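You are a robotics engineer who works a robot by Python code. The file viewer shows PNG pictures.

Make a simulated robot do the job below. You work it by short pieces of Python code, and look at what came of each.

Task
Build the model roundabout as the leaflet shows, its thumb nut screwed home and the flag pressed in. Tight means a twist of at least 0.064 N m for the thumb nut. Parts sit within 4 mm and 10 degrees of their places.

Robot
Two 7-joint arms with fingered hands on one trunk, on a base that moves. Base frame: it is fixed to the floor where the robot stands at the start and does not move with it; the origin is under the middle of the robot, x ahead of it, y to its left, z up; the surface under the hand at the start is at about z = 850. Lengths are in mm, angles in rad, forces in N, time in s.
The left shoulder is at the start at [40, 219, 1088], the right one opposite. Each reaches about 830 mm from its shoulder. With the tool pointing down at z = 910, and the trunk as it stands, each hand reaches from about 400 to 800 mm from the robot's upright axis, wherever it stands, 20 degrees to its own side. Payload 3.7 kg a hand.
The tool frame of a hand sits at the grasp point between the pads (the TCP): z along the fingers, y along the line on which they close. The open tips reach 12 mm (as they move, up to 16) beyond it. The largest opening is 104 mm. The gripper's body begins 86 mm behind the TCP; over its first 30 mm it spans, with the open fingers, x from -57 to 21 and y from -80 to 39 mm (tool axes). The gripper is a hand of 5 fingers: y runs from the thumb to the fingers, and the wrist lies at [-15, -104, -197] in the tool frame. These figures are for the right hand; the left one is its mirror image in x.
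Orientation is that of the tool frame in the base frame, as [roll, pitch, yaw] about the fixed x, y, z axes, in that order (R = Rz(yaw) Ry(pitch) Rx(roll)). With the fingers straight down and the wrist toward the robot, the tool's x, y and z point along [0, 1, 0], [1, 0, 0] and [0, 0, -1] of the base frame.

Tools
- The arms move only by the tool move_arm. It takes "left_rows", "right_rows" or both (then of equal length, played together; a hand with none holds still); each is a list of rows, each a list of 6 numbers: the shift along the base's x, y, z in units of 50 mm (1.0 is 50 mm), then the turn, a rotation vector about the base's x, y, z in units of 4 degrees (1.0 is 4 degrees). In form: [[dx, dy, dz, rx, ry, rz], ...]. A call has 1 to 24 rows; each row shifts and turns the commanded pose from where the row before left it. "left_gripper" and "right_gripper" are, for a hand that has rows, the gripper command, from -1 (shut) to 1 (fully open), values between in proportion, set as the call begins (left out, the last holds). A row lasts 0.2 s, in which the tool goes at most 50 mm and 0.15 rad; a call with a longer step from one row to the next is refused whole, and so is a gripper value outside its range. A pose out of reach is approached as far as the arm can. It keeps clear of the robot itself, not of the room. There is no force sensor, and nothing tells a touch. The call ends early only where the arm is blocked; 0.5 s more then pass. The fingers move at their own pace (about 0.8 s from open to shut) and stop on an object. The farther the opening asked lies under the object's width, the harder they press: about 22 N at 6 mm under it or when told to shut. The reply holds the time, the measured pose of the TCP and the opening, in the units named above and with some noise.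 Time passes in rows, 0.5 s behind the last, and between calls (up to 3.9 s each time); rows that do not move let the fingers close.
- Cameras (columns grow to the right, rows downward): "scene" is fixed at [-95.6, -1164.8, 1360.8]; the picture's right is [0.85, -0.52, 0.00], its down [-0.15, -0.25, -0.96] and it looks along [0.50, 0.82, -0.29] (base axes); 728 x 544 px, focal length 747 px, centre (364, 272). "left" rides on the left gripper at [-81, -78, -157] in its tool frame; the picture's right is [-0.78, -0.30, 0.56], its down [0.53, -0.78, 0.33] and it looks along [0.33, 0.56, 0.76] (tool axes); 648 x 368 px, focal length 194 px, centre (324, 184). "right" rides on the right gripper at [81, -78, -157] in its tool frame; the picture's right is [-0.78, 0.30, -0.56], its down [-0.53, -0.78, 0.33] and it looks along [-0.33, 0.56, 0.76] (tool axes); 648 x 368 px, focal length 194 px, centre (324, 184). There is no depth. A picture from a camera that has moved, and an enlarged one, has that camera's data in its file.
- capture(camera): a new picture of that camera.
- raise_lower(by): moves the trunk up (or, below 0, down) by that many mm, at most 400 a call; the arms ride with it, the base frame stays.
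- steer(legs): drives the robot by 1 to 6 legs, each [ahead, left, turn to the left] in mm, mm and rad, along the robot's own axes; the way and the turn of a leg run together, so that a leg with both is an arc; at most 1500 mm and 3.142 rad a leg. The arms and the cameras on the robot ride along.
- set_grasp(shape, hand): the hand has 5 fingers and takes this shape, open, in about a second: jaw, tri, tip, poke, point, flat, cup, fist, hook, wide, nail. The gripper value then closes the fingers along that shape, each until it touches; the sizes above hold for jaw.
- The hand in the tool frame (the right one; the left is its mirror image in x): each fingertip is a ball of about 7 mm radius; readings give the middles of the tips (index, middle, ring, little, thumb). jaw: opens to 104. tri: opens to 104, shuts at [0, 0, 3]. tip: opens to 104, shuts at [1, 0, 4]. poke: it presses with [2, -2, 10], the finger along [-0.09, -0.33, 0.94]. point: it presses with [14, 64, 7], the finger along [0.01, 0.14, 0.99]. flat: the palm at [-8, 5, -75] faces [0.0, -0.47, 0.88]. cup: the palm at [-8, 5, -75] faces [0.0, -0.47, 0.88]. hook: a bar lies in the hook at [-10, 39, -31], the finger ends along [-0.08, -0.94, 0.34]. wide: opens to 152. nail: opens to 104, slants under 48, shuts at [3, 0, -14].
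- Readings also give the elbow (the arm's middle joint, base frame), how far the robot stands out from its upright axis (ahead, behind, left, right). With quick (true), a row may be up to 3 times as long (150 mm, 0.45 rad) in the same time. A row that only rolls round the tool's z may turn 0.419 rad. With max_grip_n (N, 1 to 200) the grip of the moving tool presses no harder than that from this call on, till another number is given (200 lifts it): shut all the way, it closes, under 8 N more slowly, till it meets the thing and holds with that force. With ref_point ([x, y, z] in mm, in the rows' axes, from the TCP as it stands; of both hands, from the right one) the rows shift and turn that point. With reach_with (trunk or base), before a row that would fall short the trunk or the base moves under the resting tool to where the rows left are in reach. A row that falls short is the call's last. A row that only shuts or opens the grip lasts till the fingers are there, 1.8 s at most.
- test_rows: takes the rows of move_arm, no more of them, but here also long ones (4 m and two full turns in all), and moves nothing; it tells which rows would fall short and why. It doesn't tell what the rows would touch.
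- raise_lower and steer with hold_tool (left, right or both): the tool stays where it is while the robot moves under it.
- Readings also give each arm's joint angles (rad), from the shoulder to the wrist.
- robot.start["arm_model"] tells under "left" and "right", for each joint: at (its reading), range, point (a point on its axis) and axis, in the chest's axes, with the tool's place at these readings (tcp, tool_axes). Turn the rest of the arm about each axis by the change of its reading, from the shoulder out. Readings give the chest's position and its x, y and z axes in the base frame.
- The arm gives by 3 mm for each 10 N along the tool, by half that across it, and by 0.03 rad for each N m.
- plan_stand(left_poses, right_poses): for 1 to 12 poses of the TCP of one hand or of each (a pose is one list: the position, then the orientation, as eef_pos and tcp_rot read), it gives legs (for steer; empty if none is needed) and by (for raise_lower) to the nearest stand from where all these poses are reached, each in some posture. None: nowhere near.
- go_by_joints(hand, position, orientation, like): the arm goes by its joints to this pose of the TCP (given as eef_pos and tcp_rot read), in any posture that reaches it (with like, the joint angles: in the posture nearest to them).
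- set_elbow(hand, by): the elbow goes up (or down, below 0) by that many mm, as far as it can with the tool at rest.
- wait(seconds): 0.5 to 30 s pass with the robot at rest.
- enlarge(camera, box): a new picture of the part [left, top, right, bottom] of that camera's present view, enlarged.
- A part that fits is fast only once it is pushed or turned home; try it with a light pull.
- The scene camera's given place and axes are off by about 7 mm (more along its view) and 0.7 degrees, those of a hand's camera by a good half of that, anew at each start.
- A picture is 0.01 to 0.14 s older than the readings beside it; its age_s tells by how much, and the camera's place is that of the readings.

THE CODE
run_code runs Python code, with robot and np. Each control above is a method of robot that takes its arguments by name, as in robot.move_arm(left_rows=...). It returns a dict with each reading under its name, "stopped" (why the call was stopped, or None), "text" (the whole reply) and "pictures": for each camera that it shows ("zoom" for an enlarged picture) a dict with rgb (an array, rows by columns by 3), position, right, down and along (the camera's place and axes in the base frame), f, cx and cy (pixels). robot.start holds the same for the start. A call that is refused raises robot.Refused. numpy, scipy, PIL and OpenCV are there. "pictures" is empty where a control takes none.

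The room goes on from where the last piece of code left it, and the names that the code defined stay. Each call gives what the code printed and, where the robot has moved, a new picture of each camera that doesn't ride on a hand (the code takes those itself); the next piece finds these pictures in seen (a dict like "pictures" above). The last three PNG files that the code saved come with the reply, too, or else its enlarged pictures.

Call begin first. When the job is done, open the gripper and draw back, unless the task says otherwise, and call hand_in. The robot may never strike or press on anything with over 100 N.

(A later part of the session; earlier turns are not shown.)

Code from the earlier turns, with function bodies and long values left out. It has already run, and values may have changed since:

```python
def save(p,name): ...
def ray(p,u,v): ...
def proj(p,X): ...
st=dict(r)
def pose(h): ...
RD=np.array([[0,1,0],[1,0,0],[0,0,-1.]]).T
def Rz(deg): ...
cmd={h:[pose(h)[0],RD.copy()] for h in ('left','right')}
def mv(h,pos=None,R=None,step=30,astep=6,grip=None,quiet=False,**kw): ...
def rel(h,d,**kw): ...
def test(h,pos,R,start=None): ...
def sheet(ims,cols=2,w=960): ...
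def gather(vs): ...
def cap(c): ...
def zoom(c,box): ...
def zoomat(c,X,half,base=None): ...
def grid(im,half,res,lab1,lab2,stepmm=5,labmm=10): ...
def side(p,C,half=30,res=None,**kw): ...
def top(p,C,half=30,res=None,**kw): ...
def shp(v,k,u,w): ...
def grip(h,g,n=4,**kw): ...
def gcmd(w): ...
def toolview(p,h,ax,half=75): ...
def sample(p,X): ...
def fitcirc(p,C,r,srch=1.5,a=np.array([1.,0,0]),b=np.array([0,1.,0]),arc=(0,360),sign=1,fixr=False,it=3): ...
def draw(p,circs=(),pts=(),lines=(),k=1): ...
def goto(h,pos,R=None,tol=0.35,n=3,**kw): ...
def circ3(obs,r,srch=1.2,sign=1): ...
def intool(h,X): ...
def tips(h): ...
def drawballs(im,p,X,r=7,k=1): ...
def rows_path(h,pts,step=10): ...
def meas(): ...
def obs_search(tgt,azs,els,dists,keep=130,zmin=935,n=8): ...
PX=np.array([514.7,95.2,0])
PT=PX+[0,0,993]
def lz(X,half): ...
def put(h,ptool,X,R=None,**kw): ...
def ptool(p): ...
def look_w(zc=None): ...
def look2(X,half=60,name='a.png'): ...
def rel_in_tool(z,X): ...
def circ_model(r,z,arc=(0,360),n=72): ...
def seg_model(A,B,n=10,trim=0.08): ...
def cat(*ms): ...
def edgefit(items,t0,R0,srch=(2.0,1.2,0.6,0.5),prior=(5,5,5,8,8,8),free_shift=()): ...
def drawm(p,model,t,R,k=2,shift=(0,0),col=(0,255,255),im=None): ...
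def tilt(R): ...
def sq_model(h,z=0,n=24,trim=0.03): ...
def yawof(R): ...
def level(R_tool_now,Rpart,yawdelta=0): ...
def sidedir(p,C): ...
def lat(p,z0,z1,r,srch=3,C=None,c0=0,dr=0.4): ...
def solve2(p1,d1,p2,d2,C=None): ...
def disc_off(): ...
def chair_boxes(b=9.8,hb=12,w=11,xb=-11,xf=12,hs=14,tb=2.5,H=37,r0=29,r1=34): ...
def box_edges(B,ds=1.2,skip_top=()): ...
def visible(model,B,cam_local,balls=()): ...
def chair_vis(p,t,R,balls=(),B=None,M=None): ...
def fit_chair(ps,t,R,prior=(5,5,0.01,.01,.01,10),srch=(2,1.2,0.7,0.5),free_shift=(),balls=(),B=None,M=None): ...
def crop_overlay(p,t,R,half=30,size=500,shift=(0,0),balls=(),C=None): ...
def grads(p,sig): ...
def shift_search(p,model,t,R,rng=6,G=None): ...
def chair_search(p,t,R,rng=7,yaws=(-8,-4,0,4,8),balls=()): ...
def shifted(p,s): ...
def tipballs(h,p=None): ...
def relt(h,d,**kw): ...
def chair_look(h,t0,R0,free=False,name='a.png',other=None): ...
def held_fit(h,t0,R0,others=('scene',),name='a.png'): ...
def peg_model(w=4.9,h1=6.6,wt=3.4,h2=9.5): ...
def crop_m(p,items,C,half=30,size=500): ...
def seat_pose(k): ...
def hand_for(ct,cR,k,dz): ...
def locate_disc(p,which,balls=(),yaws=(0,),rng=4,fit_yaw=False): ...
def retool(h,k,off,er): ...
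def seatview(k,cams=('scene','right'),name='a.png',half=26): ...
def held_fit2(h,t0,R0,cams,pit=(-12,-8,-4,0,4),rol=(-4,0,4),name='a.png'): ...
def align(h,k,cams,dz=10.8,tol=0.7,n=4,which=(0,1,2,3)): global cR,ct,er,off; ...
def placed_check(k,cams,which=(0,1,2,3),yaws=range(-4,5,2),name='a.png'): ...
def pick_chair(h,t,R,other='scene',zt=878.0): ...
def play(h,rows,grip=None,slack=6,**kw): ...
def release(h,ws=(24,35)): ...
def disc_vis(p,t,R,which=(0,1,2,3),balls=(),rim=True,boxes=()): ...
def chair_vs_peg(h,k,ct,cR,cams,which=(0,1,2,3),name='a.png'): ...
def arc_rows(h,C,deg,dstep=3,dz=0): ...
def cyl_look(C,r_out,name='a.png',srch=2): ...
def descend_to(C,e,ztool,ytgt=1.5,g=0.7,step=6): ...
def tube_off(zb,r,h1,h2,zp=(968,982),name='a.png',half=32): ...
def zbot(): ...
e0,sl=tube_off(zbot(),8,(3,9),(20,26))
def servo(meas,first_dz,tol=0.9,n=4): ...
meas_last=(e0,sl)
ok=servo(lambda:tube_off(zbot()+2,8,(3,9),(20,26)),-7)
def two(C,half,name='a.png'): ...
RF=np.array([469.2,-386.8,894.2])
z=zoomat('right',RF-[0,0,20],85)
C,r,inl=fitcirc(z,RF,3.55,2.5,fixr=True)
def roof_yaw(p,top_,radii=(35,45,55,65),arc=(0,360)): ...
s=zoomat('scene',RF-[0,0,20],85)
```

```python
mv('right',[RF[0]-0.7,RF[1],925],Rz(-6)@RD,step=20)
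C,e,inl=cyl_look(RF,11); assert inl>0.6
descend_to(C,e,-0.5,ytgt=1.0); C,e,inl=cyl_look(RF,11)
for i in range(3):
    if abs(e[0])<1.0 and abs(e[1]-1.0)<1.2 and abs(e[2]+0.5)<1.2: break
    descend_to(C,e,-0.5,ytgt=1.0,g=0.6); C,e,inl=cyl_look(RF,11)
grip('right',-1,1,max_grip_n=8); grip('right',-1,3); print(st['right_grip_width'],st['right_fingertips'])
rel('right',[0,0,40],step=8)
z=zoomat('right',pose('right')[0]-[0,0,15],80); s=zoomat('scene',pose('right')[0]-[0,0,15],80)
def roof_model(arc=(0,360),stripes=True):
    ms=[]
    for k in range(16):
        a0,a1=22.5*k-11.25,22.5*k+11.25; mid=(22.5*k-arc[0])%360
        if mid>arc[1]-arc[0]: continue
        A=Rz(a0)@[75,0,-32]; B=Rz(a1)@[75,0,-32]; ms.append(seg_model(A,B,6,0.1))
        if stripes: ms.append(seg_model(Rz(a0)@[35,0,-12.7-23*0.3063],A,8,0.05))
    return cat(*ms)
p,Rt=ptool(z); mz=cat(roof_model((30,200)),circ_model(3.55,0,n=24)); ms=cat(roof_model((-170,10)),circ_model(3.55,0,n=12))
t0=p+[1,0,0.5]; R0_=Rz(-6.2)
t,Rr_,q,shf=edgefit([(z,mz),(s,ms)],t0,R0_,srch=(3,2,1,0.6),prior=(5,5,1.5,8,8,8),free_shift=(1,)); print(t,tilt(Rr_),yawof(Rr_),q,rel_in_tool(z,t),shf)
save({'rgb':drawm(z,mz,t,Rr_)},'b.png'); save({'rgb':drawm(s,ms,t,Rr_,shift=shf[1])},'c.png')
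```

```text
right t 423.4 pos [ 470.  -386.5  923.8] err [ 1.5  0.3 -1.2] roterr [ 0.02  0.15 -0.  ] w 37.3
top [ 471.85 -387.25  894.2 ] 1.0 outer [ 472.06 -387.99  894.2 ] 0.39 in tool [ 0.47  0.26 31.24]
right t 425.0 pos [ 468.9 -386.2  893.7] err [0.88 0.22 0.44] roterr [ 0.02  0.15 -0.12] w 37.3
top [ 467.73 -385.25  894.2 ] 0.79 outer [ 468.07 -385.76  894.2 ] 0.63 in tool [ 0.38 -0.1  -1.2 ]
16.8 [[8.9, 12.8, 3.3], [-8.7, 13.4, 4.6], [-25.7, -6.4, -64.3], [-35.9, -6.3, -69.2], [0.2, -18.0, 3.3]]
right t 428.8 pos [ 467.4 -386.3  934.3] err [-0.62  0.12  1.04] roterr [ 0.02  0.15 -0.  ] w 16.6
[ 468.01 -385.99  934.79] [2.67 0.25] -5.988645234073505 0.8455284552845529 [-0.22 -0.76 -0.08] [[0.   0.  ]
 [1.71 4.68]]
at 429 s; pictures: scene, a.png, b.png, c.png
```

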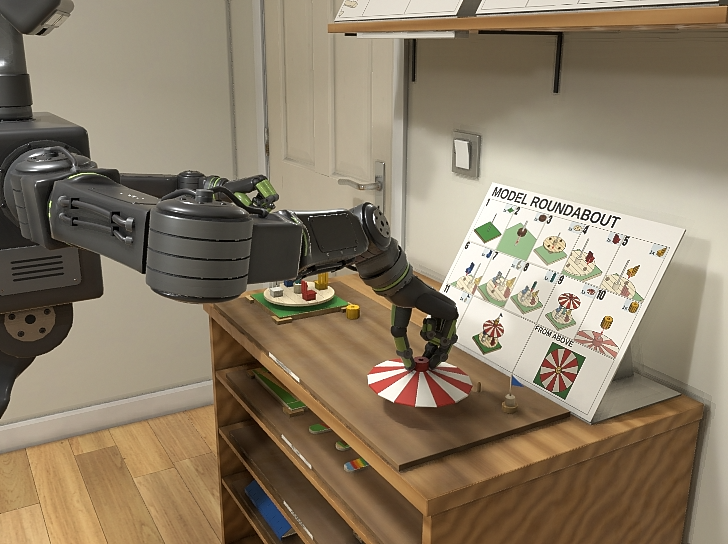

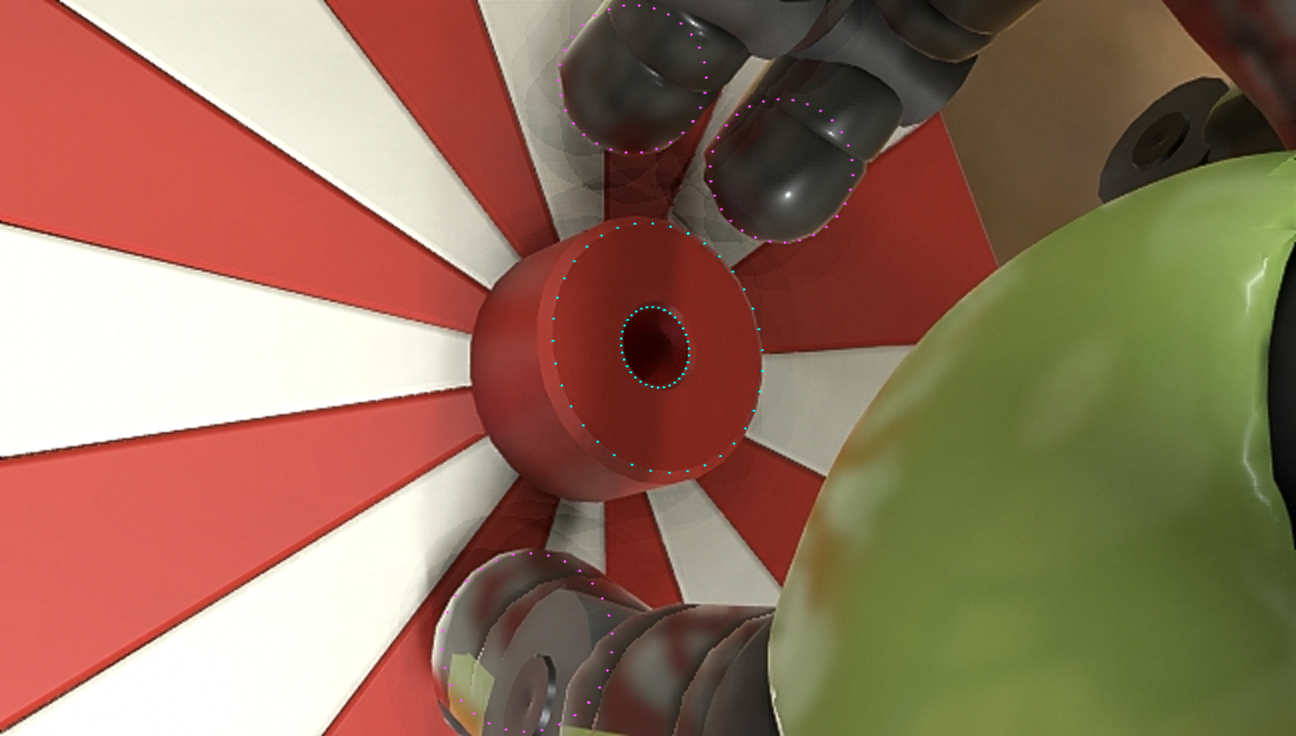

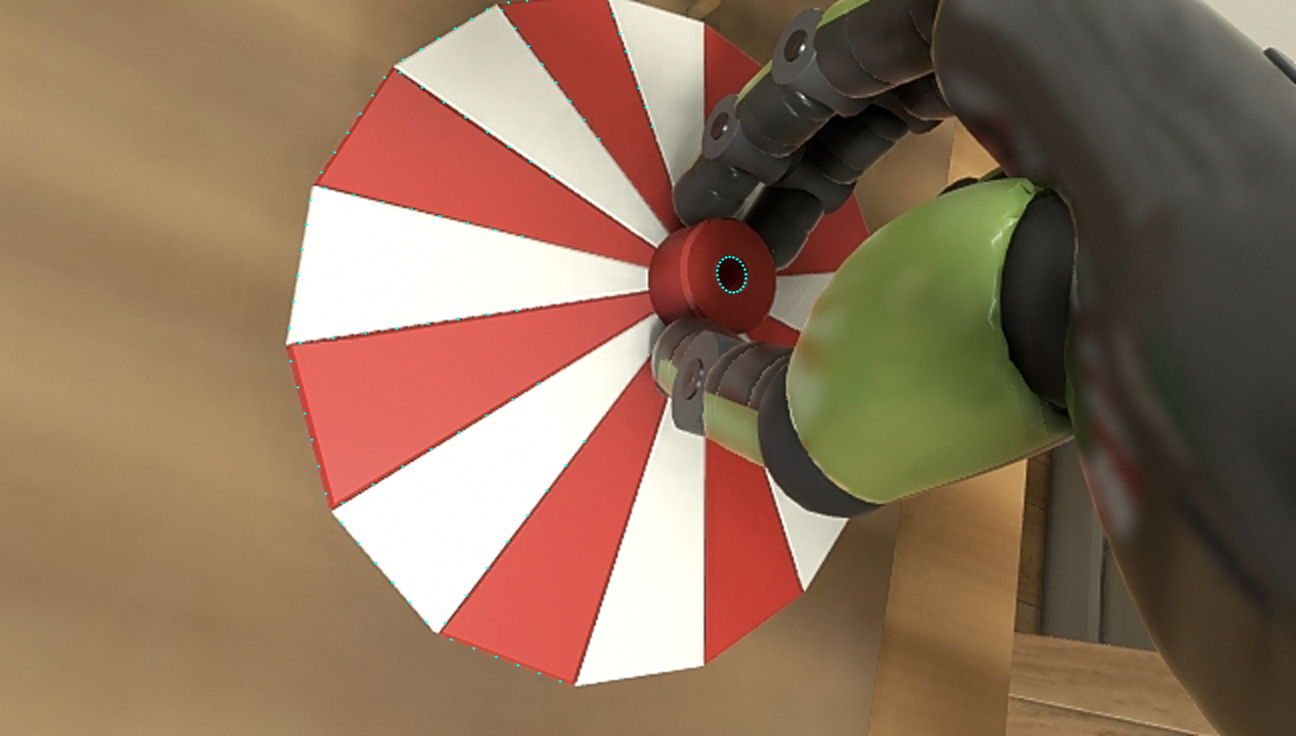

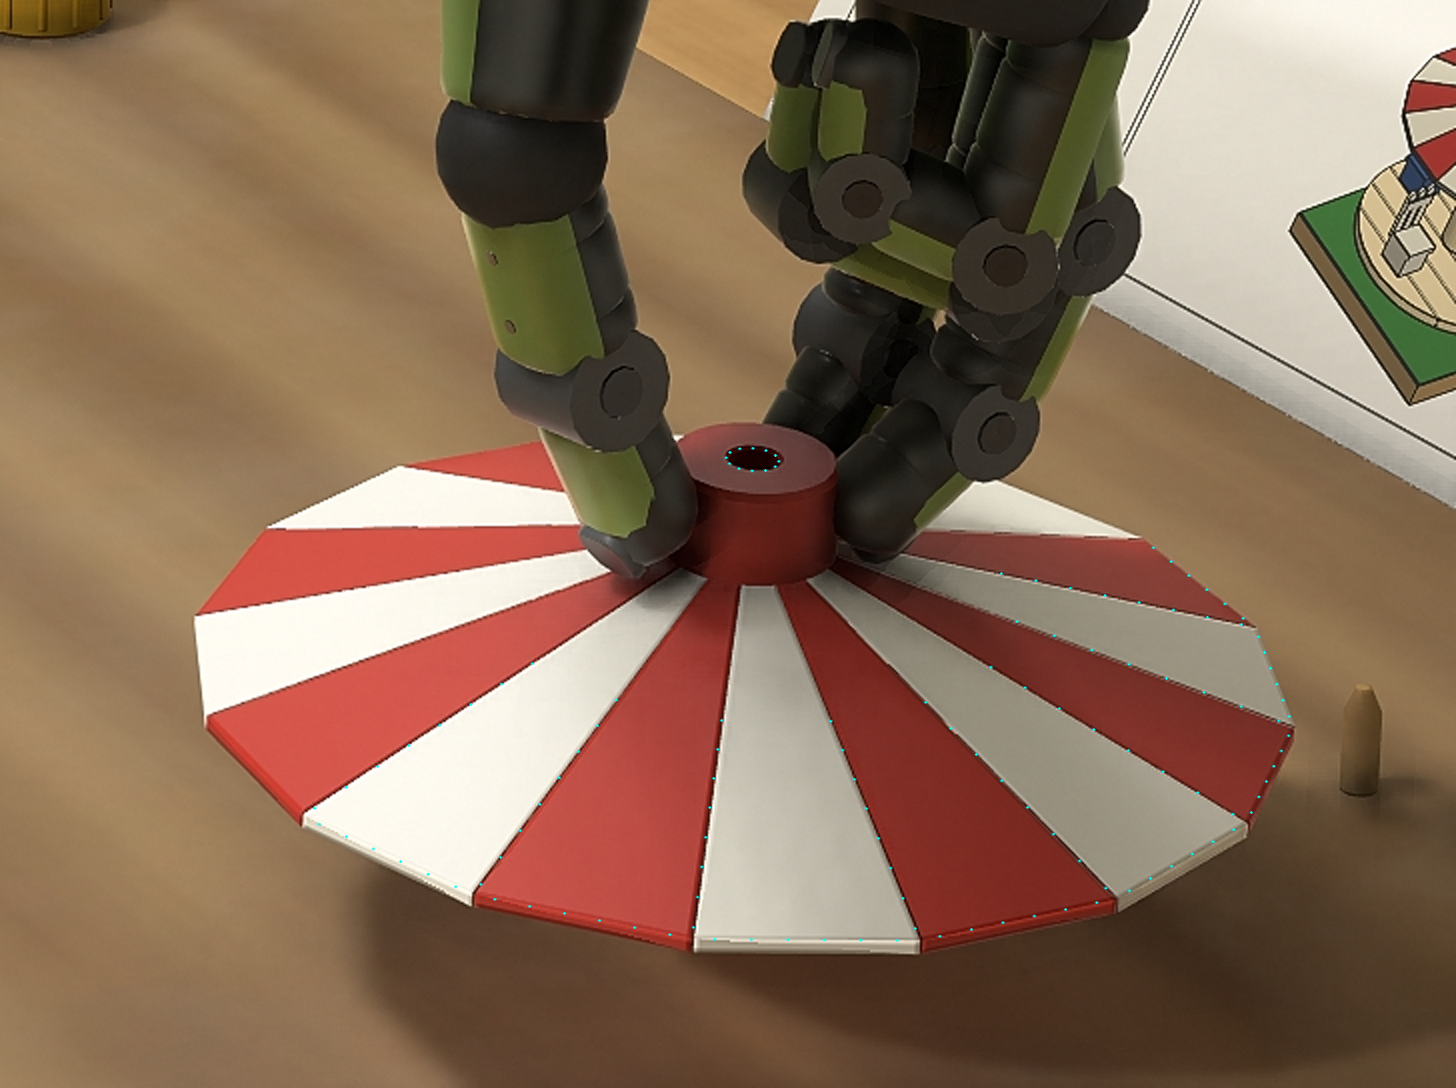

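```python
p,Rt=ptool(z); Ftop=rel_in_tool(z,t); FR=Rt.T@Rr_
RL=level(Rt,Rr_,6.3)
rel('right',[0,0,140],step=20)
print(test('right',PT+[0,0,100],RL).split('\n')[0])
put('right',Ftop,PT+[0,0,100],RL,step=20); print(st['right_joint angles'],st['right_fingertips'])
l=zoomat('left',PT+[0,0,60],70); save({'rgb':side(l,PT+[0,0,60],(85,70),res=0.16)},'a.png')
```

```text
right t 430.6 pos [ 468.  -385.8 1075.2] err [-0.02  0.62  1.94] roterr [ 0.02  0.15 -0.  ] w 16.4
every row is in reach
right t 437.0 pos [ 517.    96.7 1093.2] err [1.54 1.28 0.29] roterr [ 0.21  0.01 -0.35] w 15.4
[1.913, -0.007, -1.628, 1.403, -1.874, 1.499, -1.731] [[9.0, 14.6, 3.7], [-9.1, 13.7, 5.1], [-24.7, -3.8, -66.0], [-37.2, -6.2, -71.3], [0.2, -16.4, 2.5]]
at 437 s; pictures: scene, a.png
```

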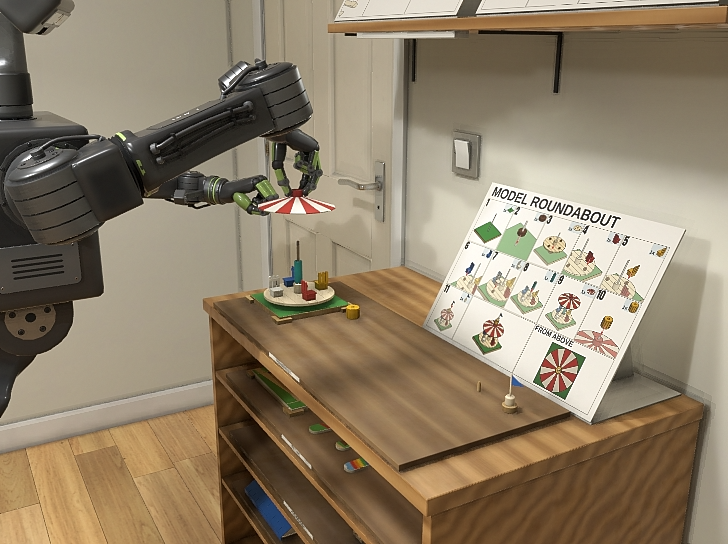

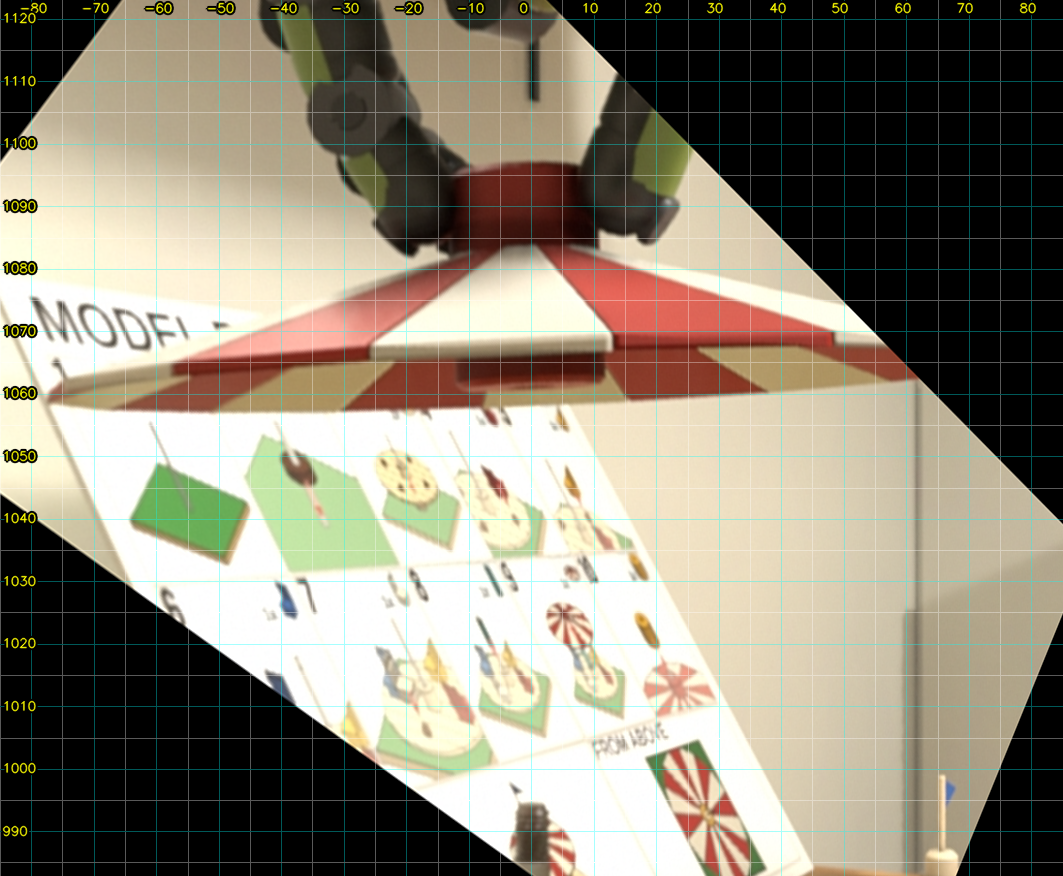

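```python
put('right',Ftop,PT+[0,0,34+10],RL,step=10)
def roof_fit(name='a.png'):
    global Ftop,FR
    Pt,Rt=pose('right'); t0=Pt+Rt@Ftop; R0_=Rt@FR; y0=yawof(R0_)
    z=zoomat('right',t0-[0,0,15],80); s=zoomat('scene',t0-[0,0,30],80); l=zoomat('left',t0-[0,0,25],75)
    p,Rt=ptool(z); t0=p+Rt@Ftop
    mz=cat(roof_model((30,200)),circ_model(3.55,0,n=24)); ms=roof_model((-190,-20)); ml=roof_model((45,190))
    s2=shifted(s,shift_search(s,ms,t0,R0_,4)[0]); l2=shifted(l,shift_search(l,ml,t0,R0_,4)[0])
    t,R,q,shf=edgefit([(z,mz),(s2,ms),(l2,ml)],t0,R0_,srch=(3,2,1,0.6),prior=(5,5,1.5,8,8,8),free_shift=(1,2))
    Ftop=Rt.T@(t-p); FR=Rt.T@R
    print('roof',t,'tilt',tilt(R),'yaw',round(yawof(R),1),'q',round(q,2))
    B=t+R@[0,0,-34]; o=[]
    for raw,pp,sh_ in ((l,l2,shf[2]),(s,s2,shf[1])):
        pp=shifted(pp,sh_); u=proj(pp,B); a=sidedir(raw,PX); ro,rd=ray(raw,*u); nrm=np.array([-a[1],a[0],0]); X=ro+rd*((PX-ro)@nrm)/(rd@nrm)
        c=lat(raw,957,968,3,srch=5); o.append((X-PX)@a-c[0]); print('  ',raw['cam'],'post',np.array(c),'hub bottom',round((X-PX)@a,2),'z',round(X[2],1))
    e=solve2(l,o[0],s,o[1]); print('bottom offset',e)
    save(sheet([drawm(z,mz,t,R,k=1),drawm(s2,ms,t,R,k=1,shift=shf[1]),drawm(l2,ml,t,R,k=1,shift=shf[2]),side(l,PT+[0,0,5],(80,45),res=0.2)],2,800),name)
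    return e,R
e,R=roof_fit()
```

```text
right t 438.6 pos [ 515.5   98.8 1035.9] err [ 0.04  3.38 -1.01] roterr [0.21 0.01 0.23] w 15.4
roof [ 515.18   95.82 1038.04] tilt [-1.25  2.29] yaw -1.3 q 0.85
   left post [-0.   2.9] hub bottom -0.12 z 1005.0
   scene post [0.45 2.9 ] hub bottom -0.08 z 1003.9
bottom offset [-0.22  0.76]
at 439 s; pictures: scene, a.png
```

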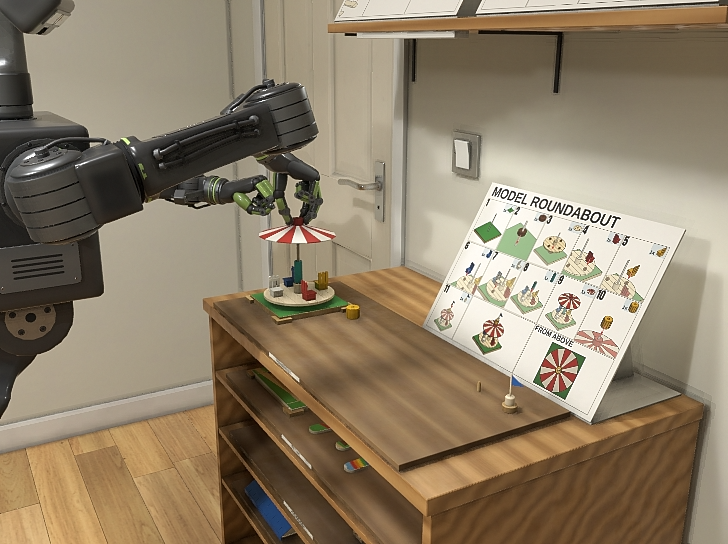

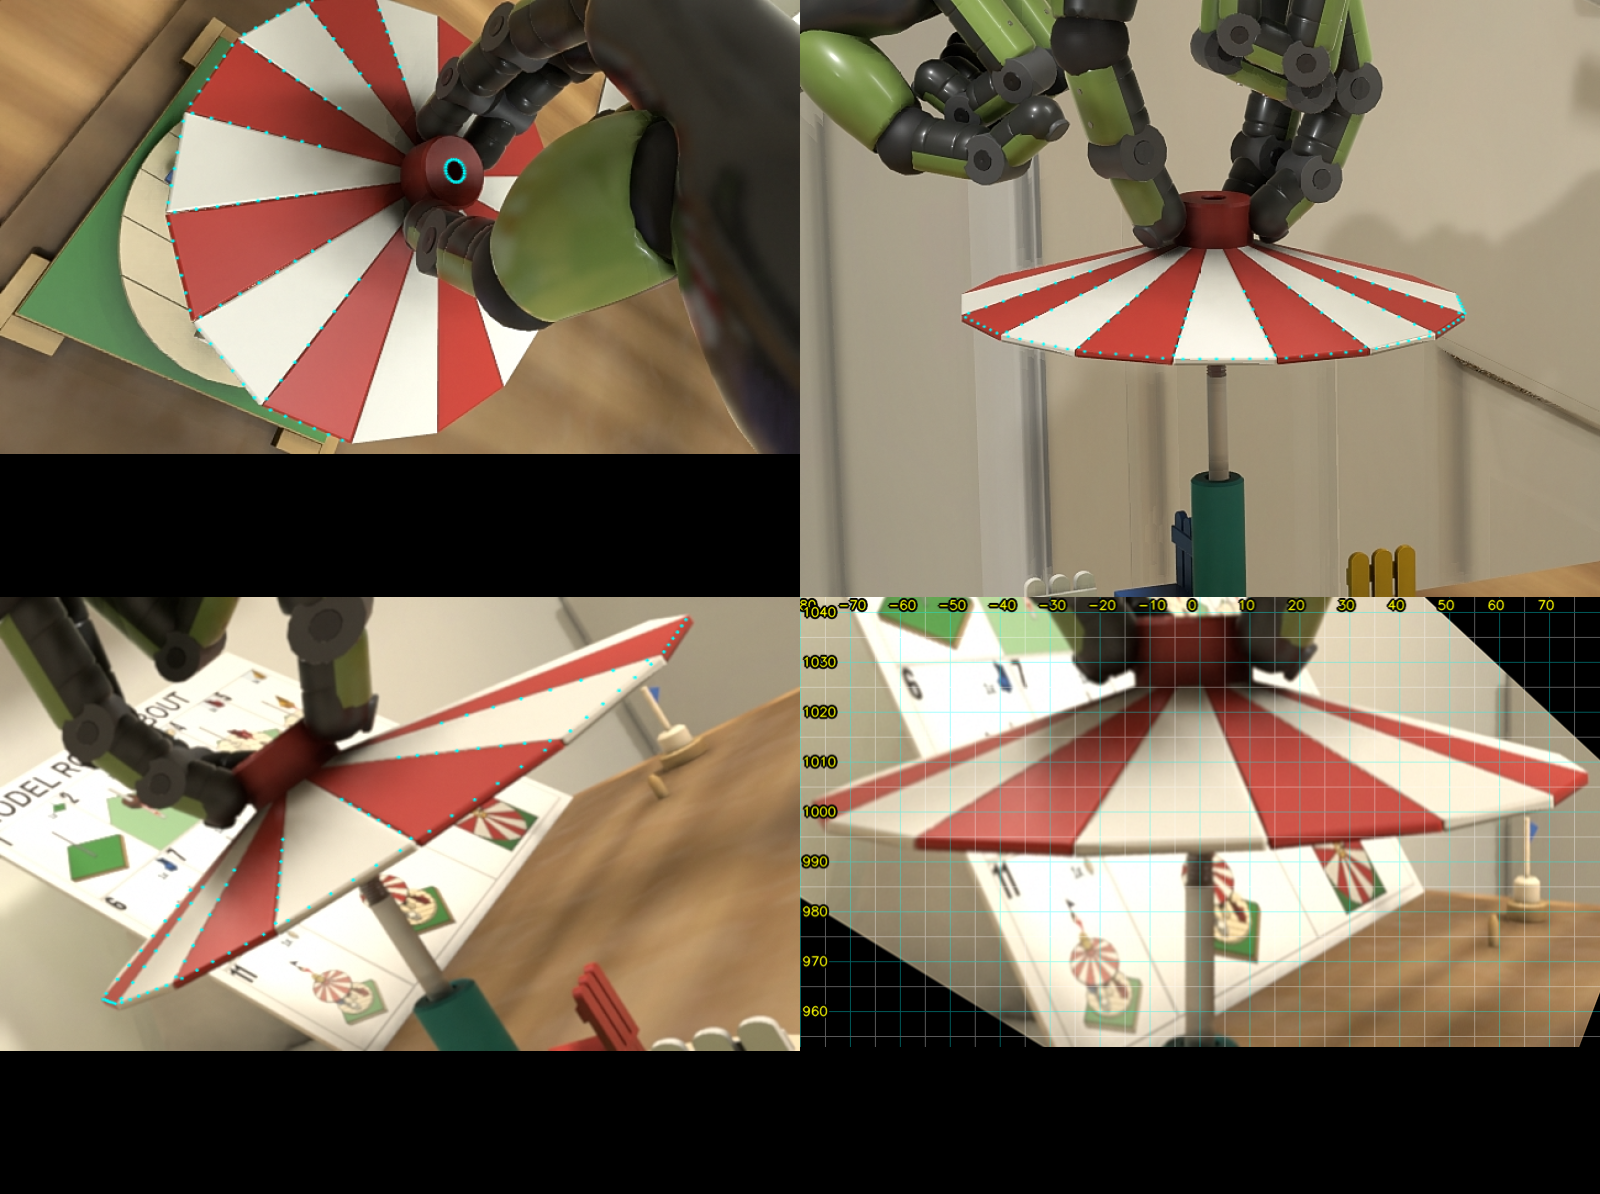

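```python
def adjust(h,ptool_,dpos,dR):
    b=cmd[h][1]@ptool_; mv(h,cmd[h][0]+b-dR@b+np.array(dpos),dR@cmd[h][1],step=2.5,astep=1.5,quiet=True)
Fbot=Ftop+FR@[0,0,-34]
adjust('right',Fbot,[-0.6*e[0],-0.6*e[1],-7.5],level(np.eye(3),R,1.0))
e,R=roof_fit()
for i in range(3):
    if np.linalg.norm(e)<0.9 and np.linalg.norm(tilt(R))<1.3: break
    Fbot=Ftop+FR@[0,0,-34]
    adjust('right',Fbot,[-0.6*e[0],-0.6*e[1],0],level(np.eye(3),R,0) if np.linalg.norm(tilt(R))>0.8 else np.eye(3)); e,R=roof_fit()
```

```text
roof [ 514.71   95.91 1029.58] tilt [-0.13  0.  ] yaw -0.1 q 0.83
   left post [0.05 2.9 ] hub bottom 0.62 z 997.0
   scene post [0.45 2.9 ] hub bottom 0.17 z 995.7
bottom offset [-0.47 -0.33]
at 440 s; pictures: scene, a.png
```

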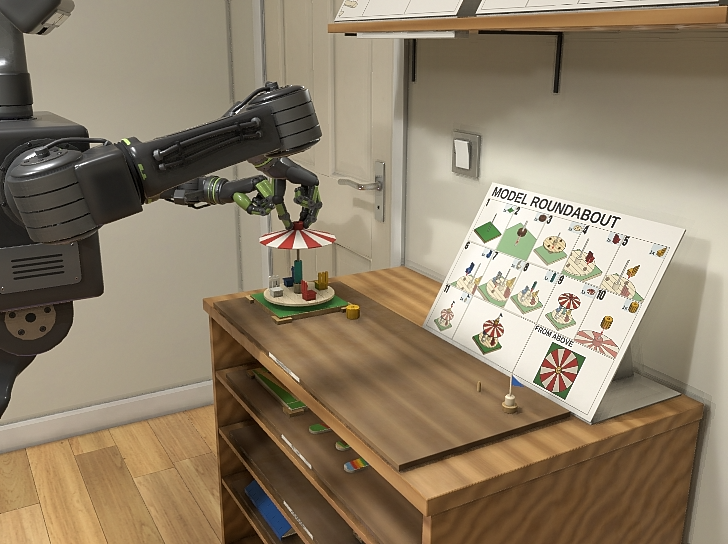

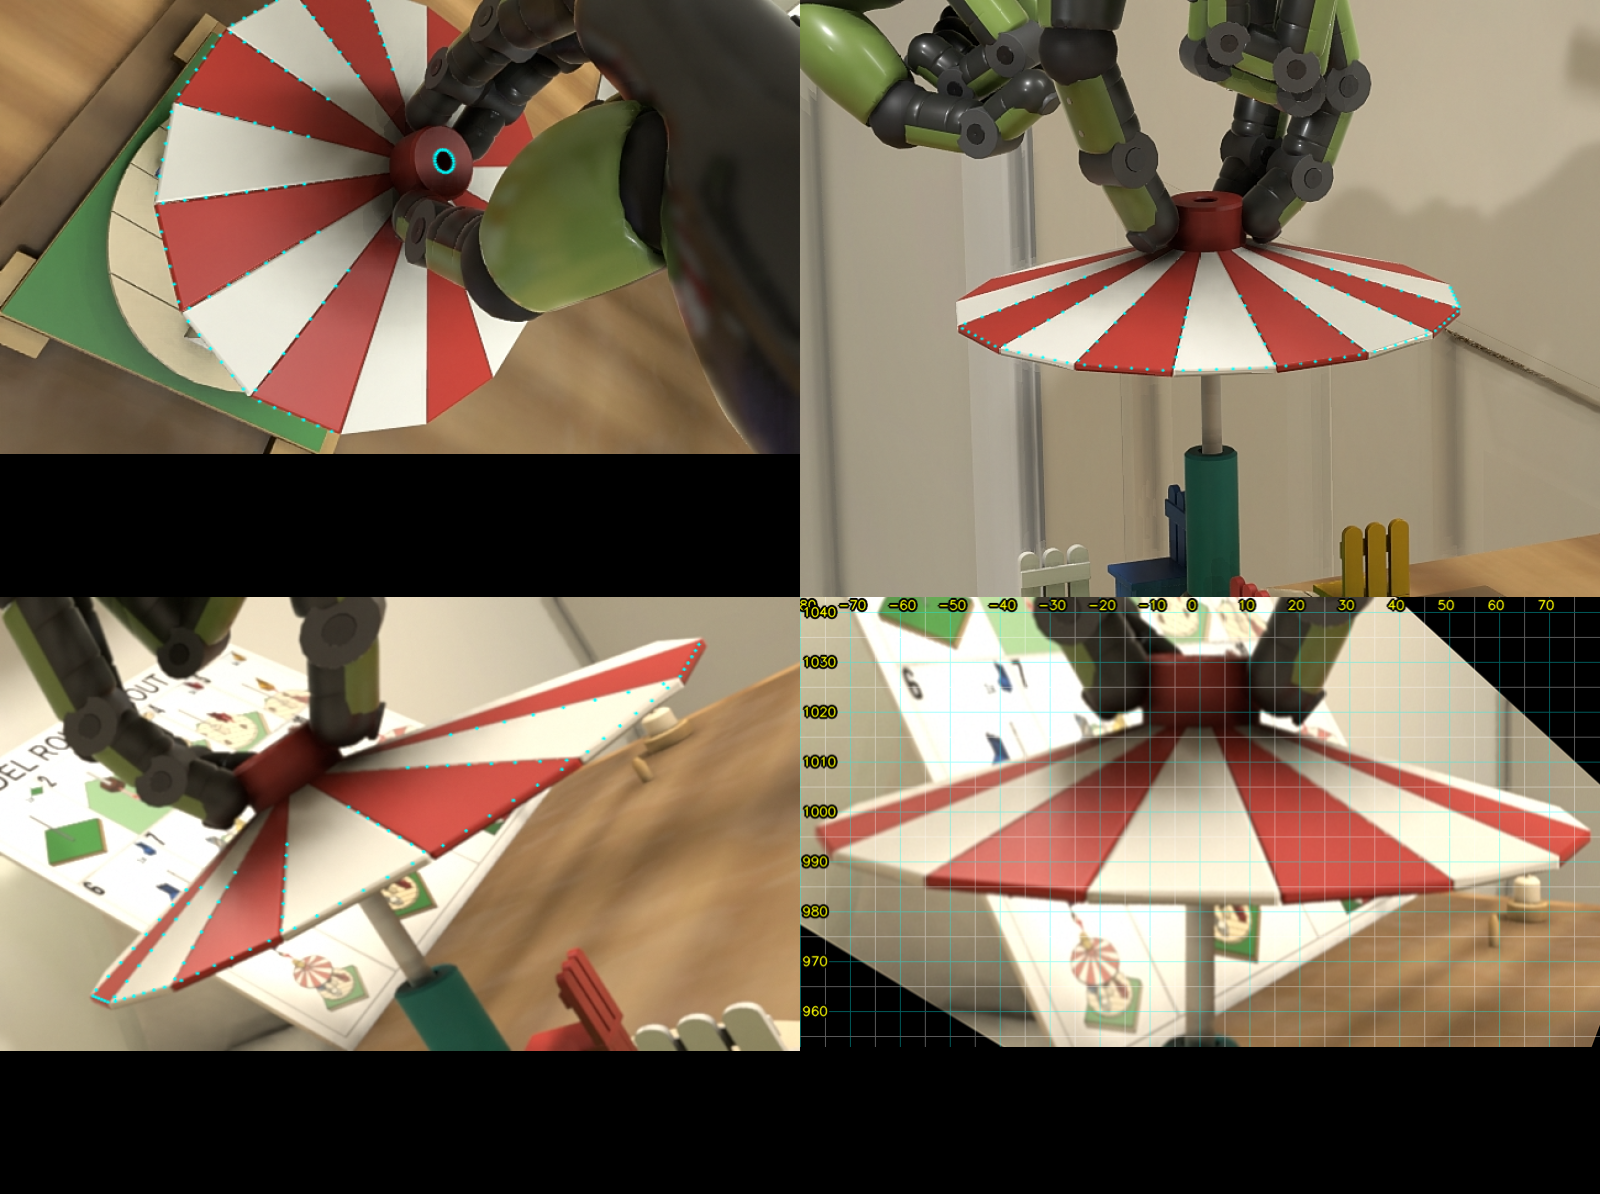

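```python
print(pose('right'), cmd['right'])
```

```text
(array([ 514.5,   96.1, 1029.2]), array([[-0.03,  1.  ,  0.05],
       [ 1.  ,  0.03, -0.03],
       [-0.03,  0.04, -1.  ]])) [array([ 514.22,   94.21, 1029.45]), array([[-0.02,  1.  ,  0.05],
       [ 1.  ,  0.02, -0.02],
       [-0.02,  0.05, -1.  ]])]
at 440 s; pictures: none, as the robot has not moved
```

```python
e,R=roof_fit('a.png')
if np.linalg.norm(e)<1.3:
    rel('right',[-0.4*e[0],-0.4*e[1],-9],step=1.5)
    e,R=roof_fit('b.png')
    two(PT+[0,0,-5],45,'c.png')
```

```text
roof [ 514.7    95.91 1029.61] tilt [-0.14  0.  ] yaw -0.1 q 0.83
   left post [-0.   2.9] hub bottom 0.61 z 997.0
   scene post [0.45 2.9 ] hub bottom 0.15 z 995.8
bottom offset [-0.51 -0.35]
right t 441.4 pos [ 514.3   96.  1021. ] err [-0.12  1.65  0.55] roterr [-0.12  0.07  0.22] w 16.2
roof [ 513.42   95.85 1021.51] tilt [ 0.24 -0.85] yaw -1.9 q 0.81
   left post [-0.05  2.9 ] hub bottom 0.85 z 989.0
   scene post [0.45 2.85] hub bottom -0.02 z 987.8
bottom offset [-0.76 -0.49]
at 441 s; pictures: scene, a.png, b.png, c.png
```

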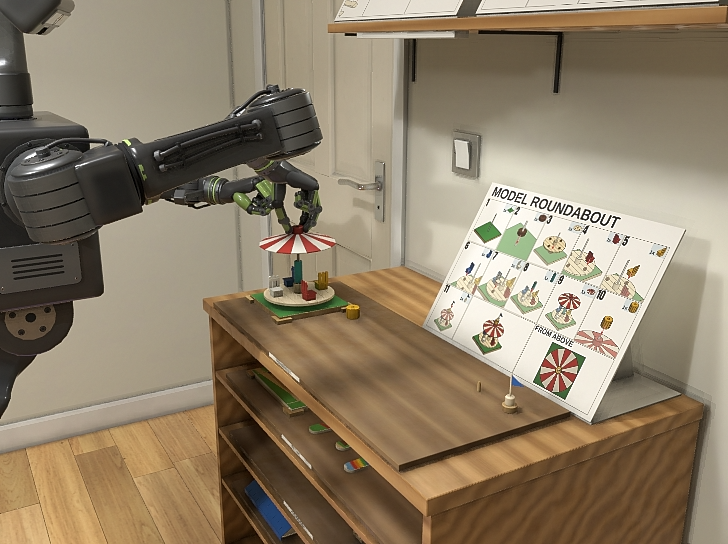

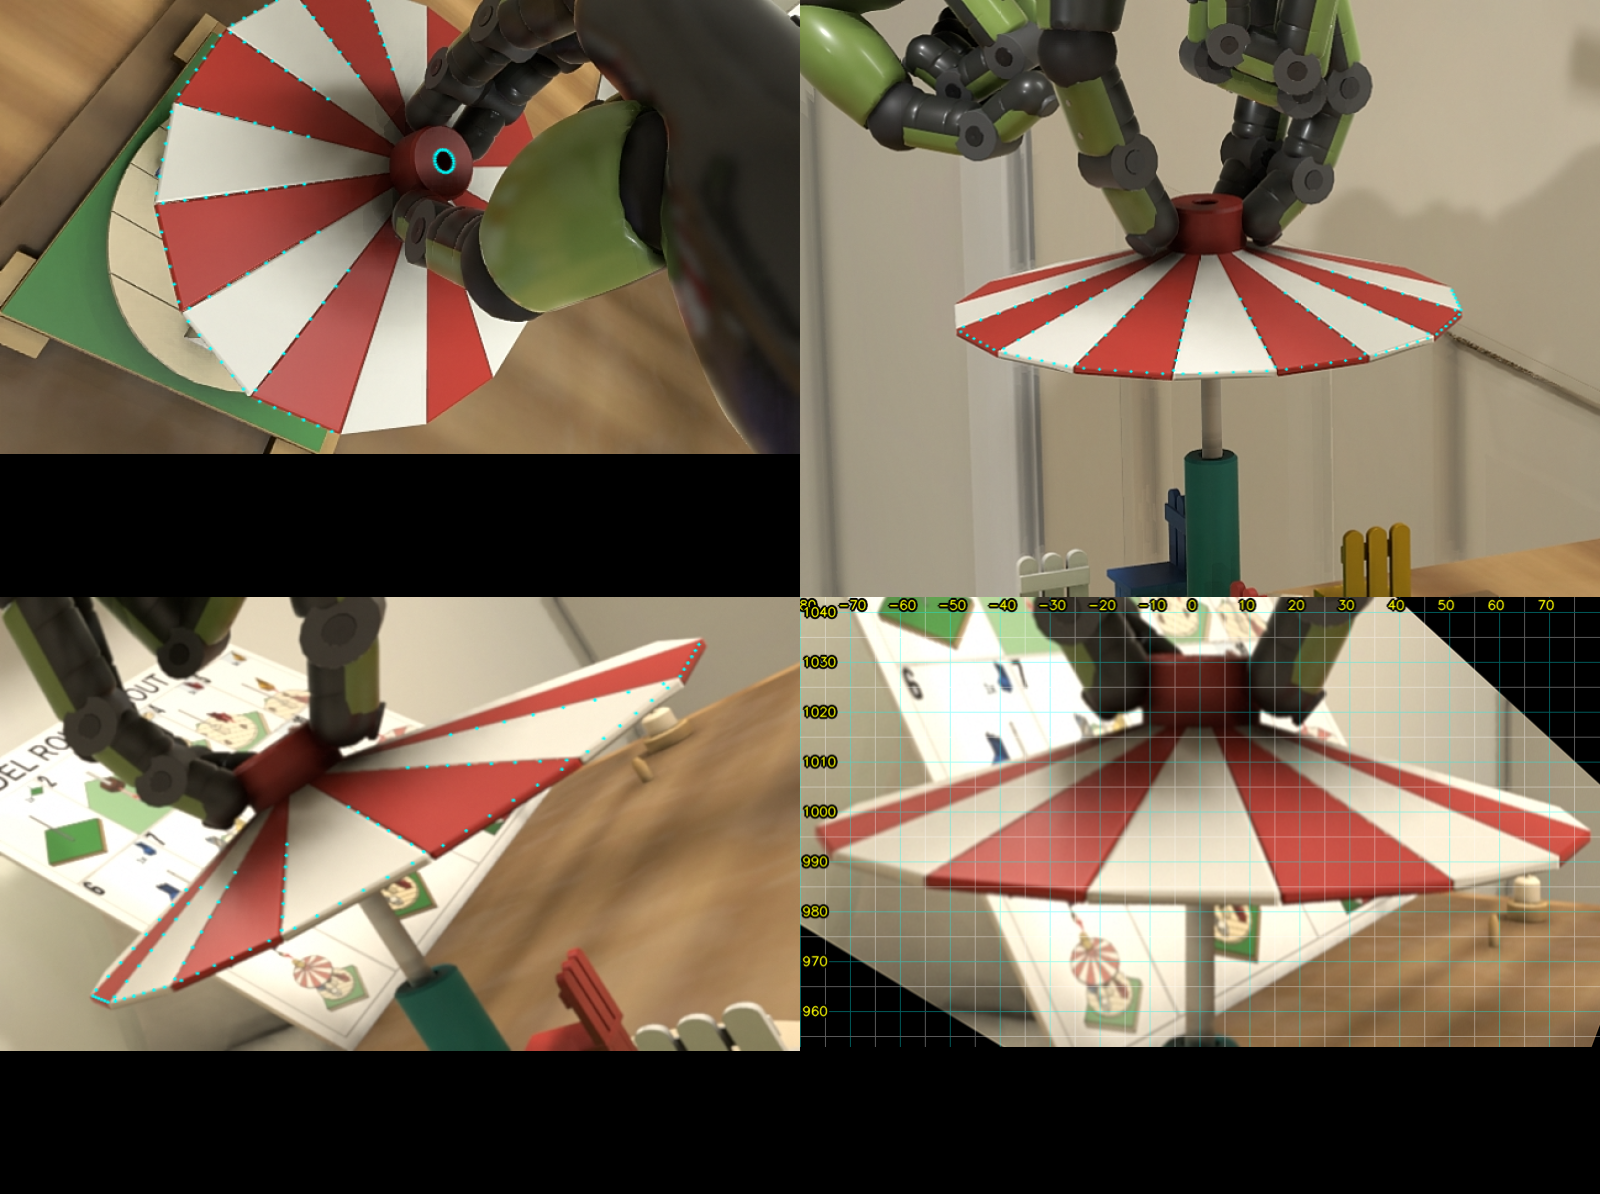

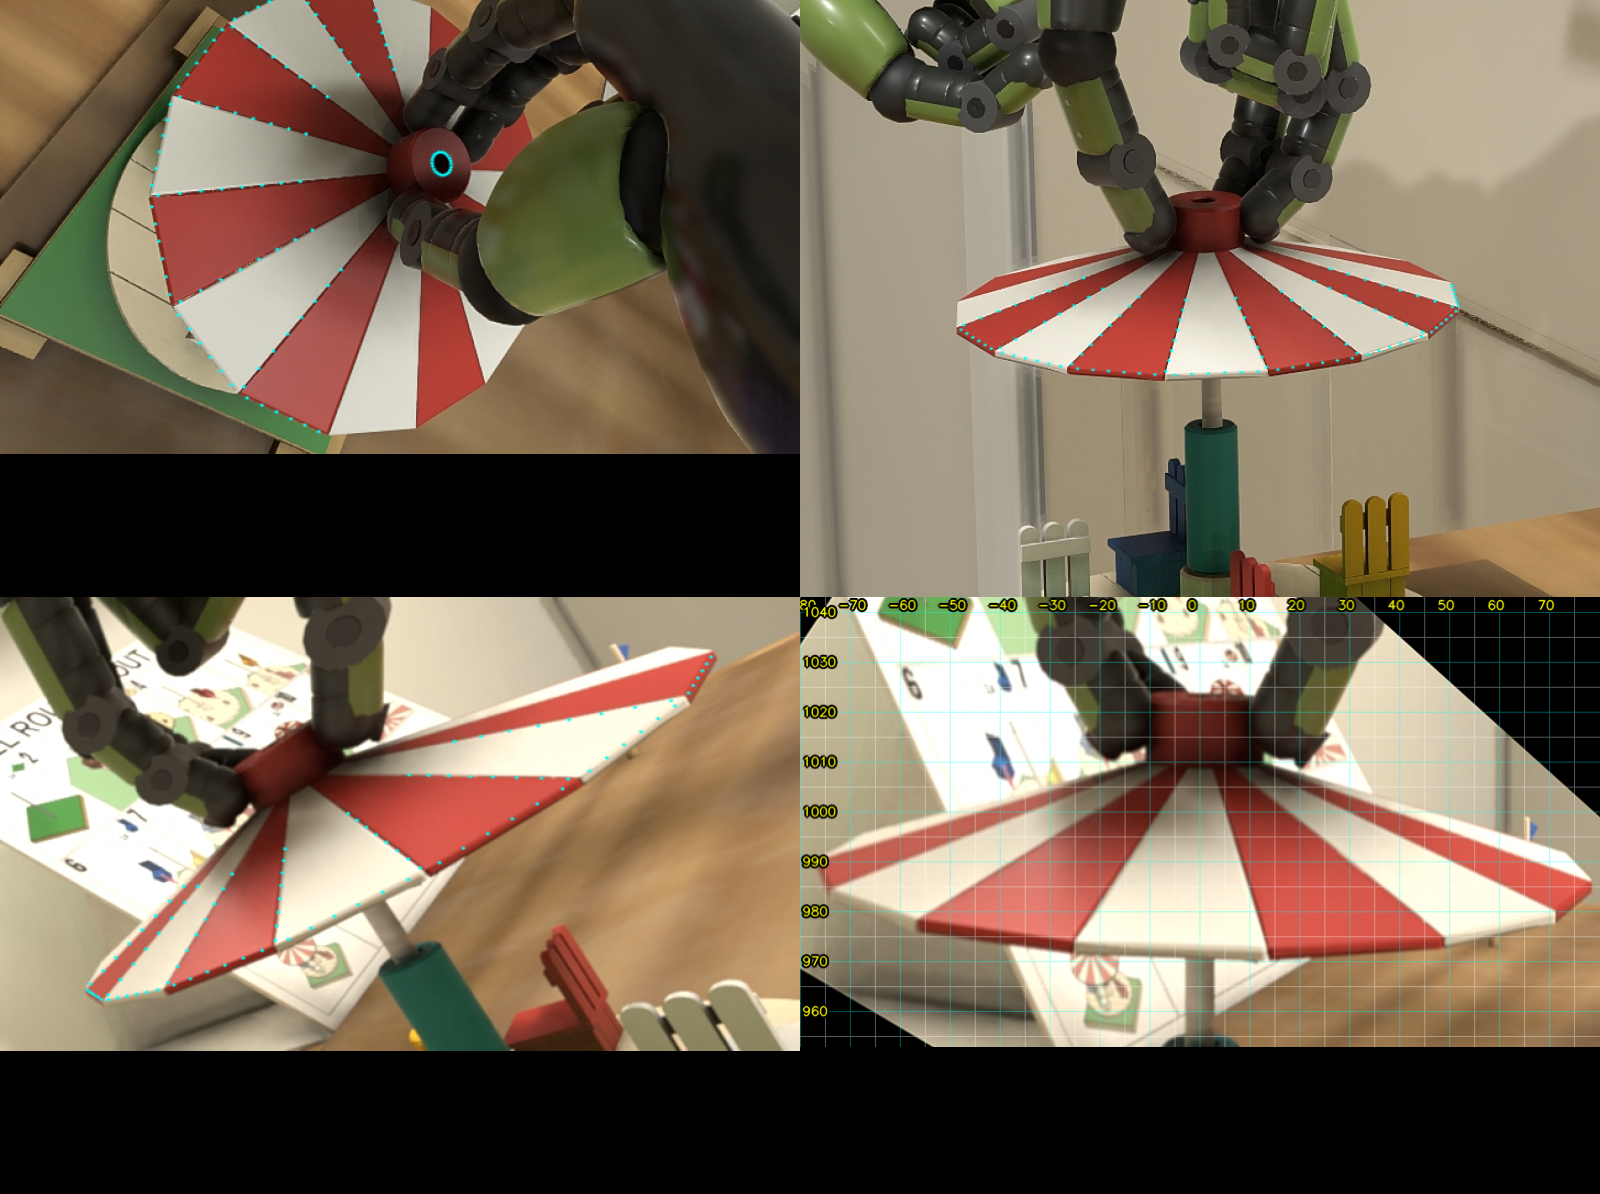

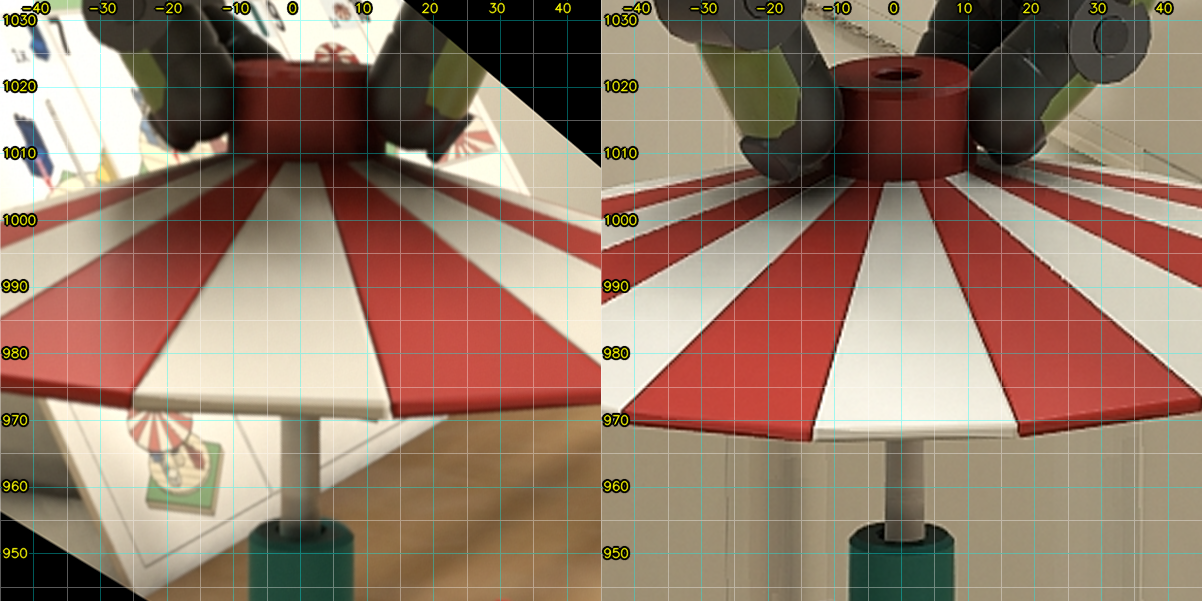

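```python
rel('right',[0.5,0.1,-18],step=2)
try: e,R=roof_fit('a.png')
except Exception as ex: print(ex)
print(Ftop)
two(PT+[0,0,-15],45,'b.png')
```

```text
right t 443.8 pos [ 516.1   96.6 1003.1] err [1.18 2.15 0.65] roterr [0.11 0.19 0.22] w 14.5
roof [ 514.11   95.79 1001.82] tilt [-0.65 -1.36] yaw -1.4 q 0.85
   left post [4.75 3.4 ] hub bottom -0.23 z 970.1
   scene post [-4.3   3.35] hub bottom 1.17 z 969.0
bottom offset [ 5.77 -0.63]
[-0.06 -0.83  0.26]
at 444 s; pictures: scene, a.png, b.png
```

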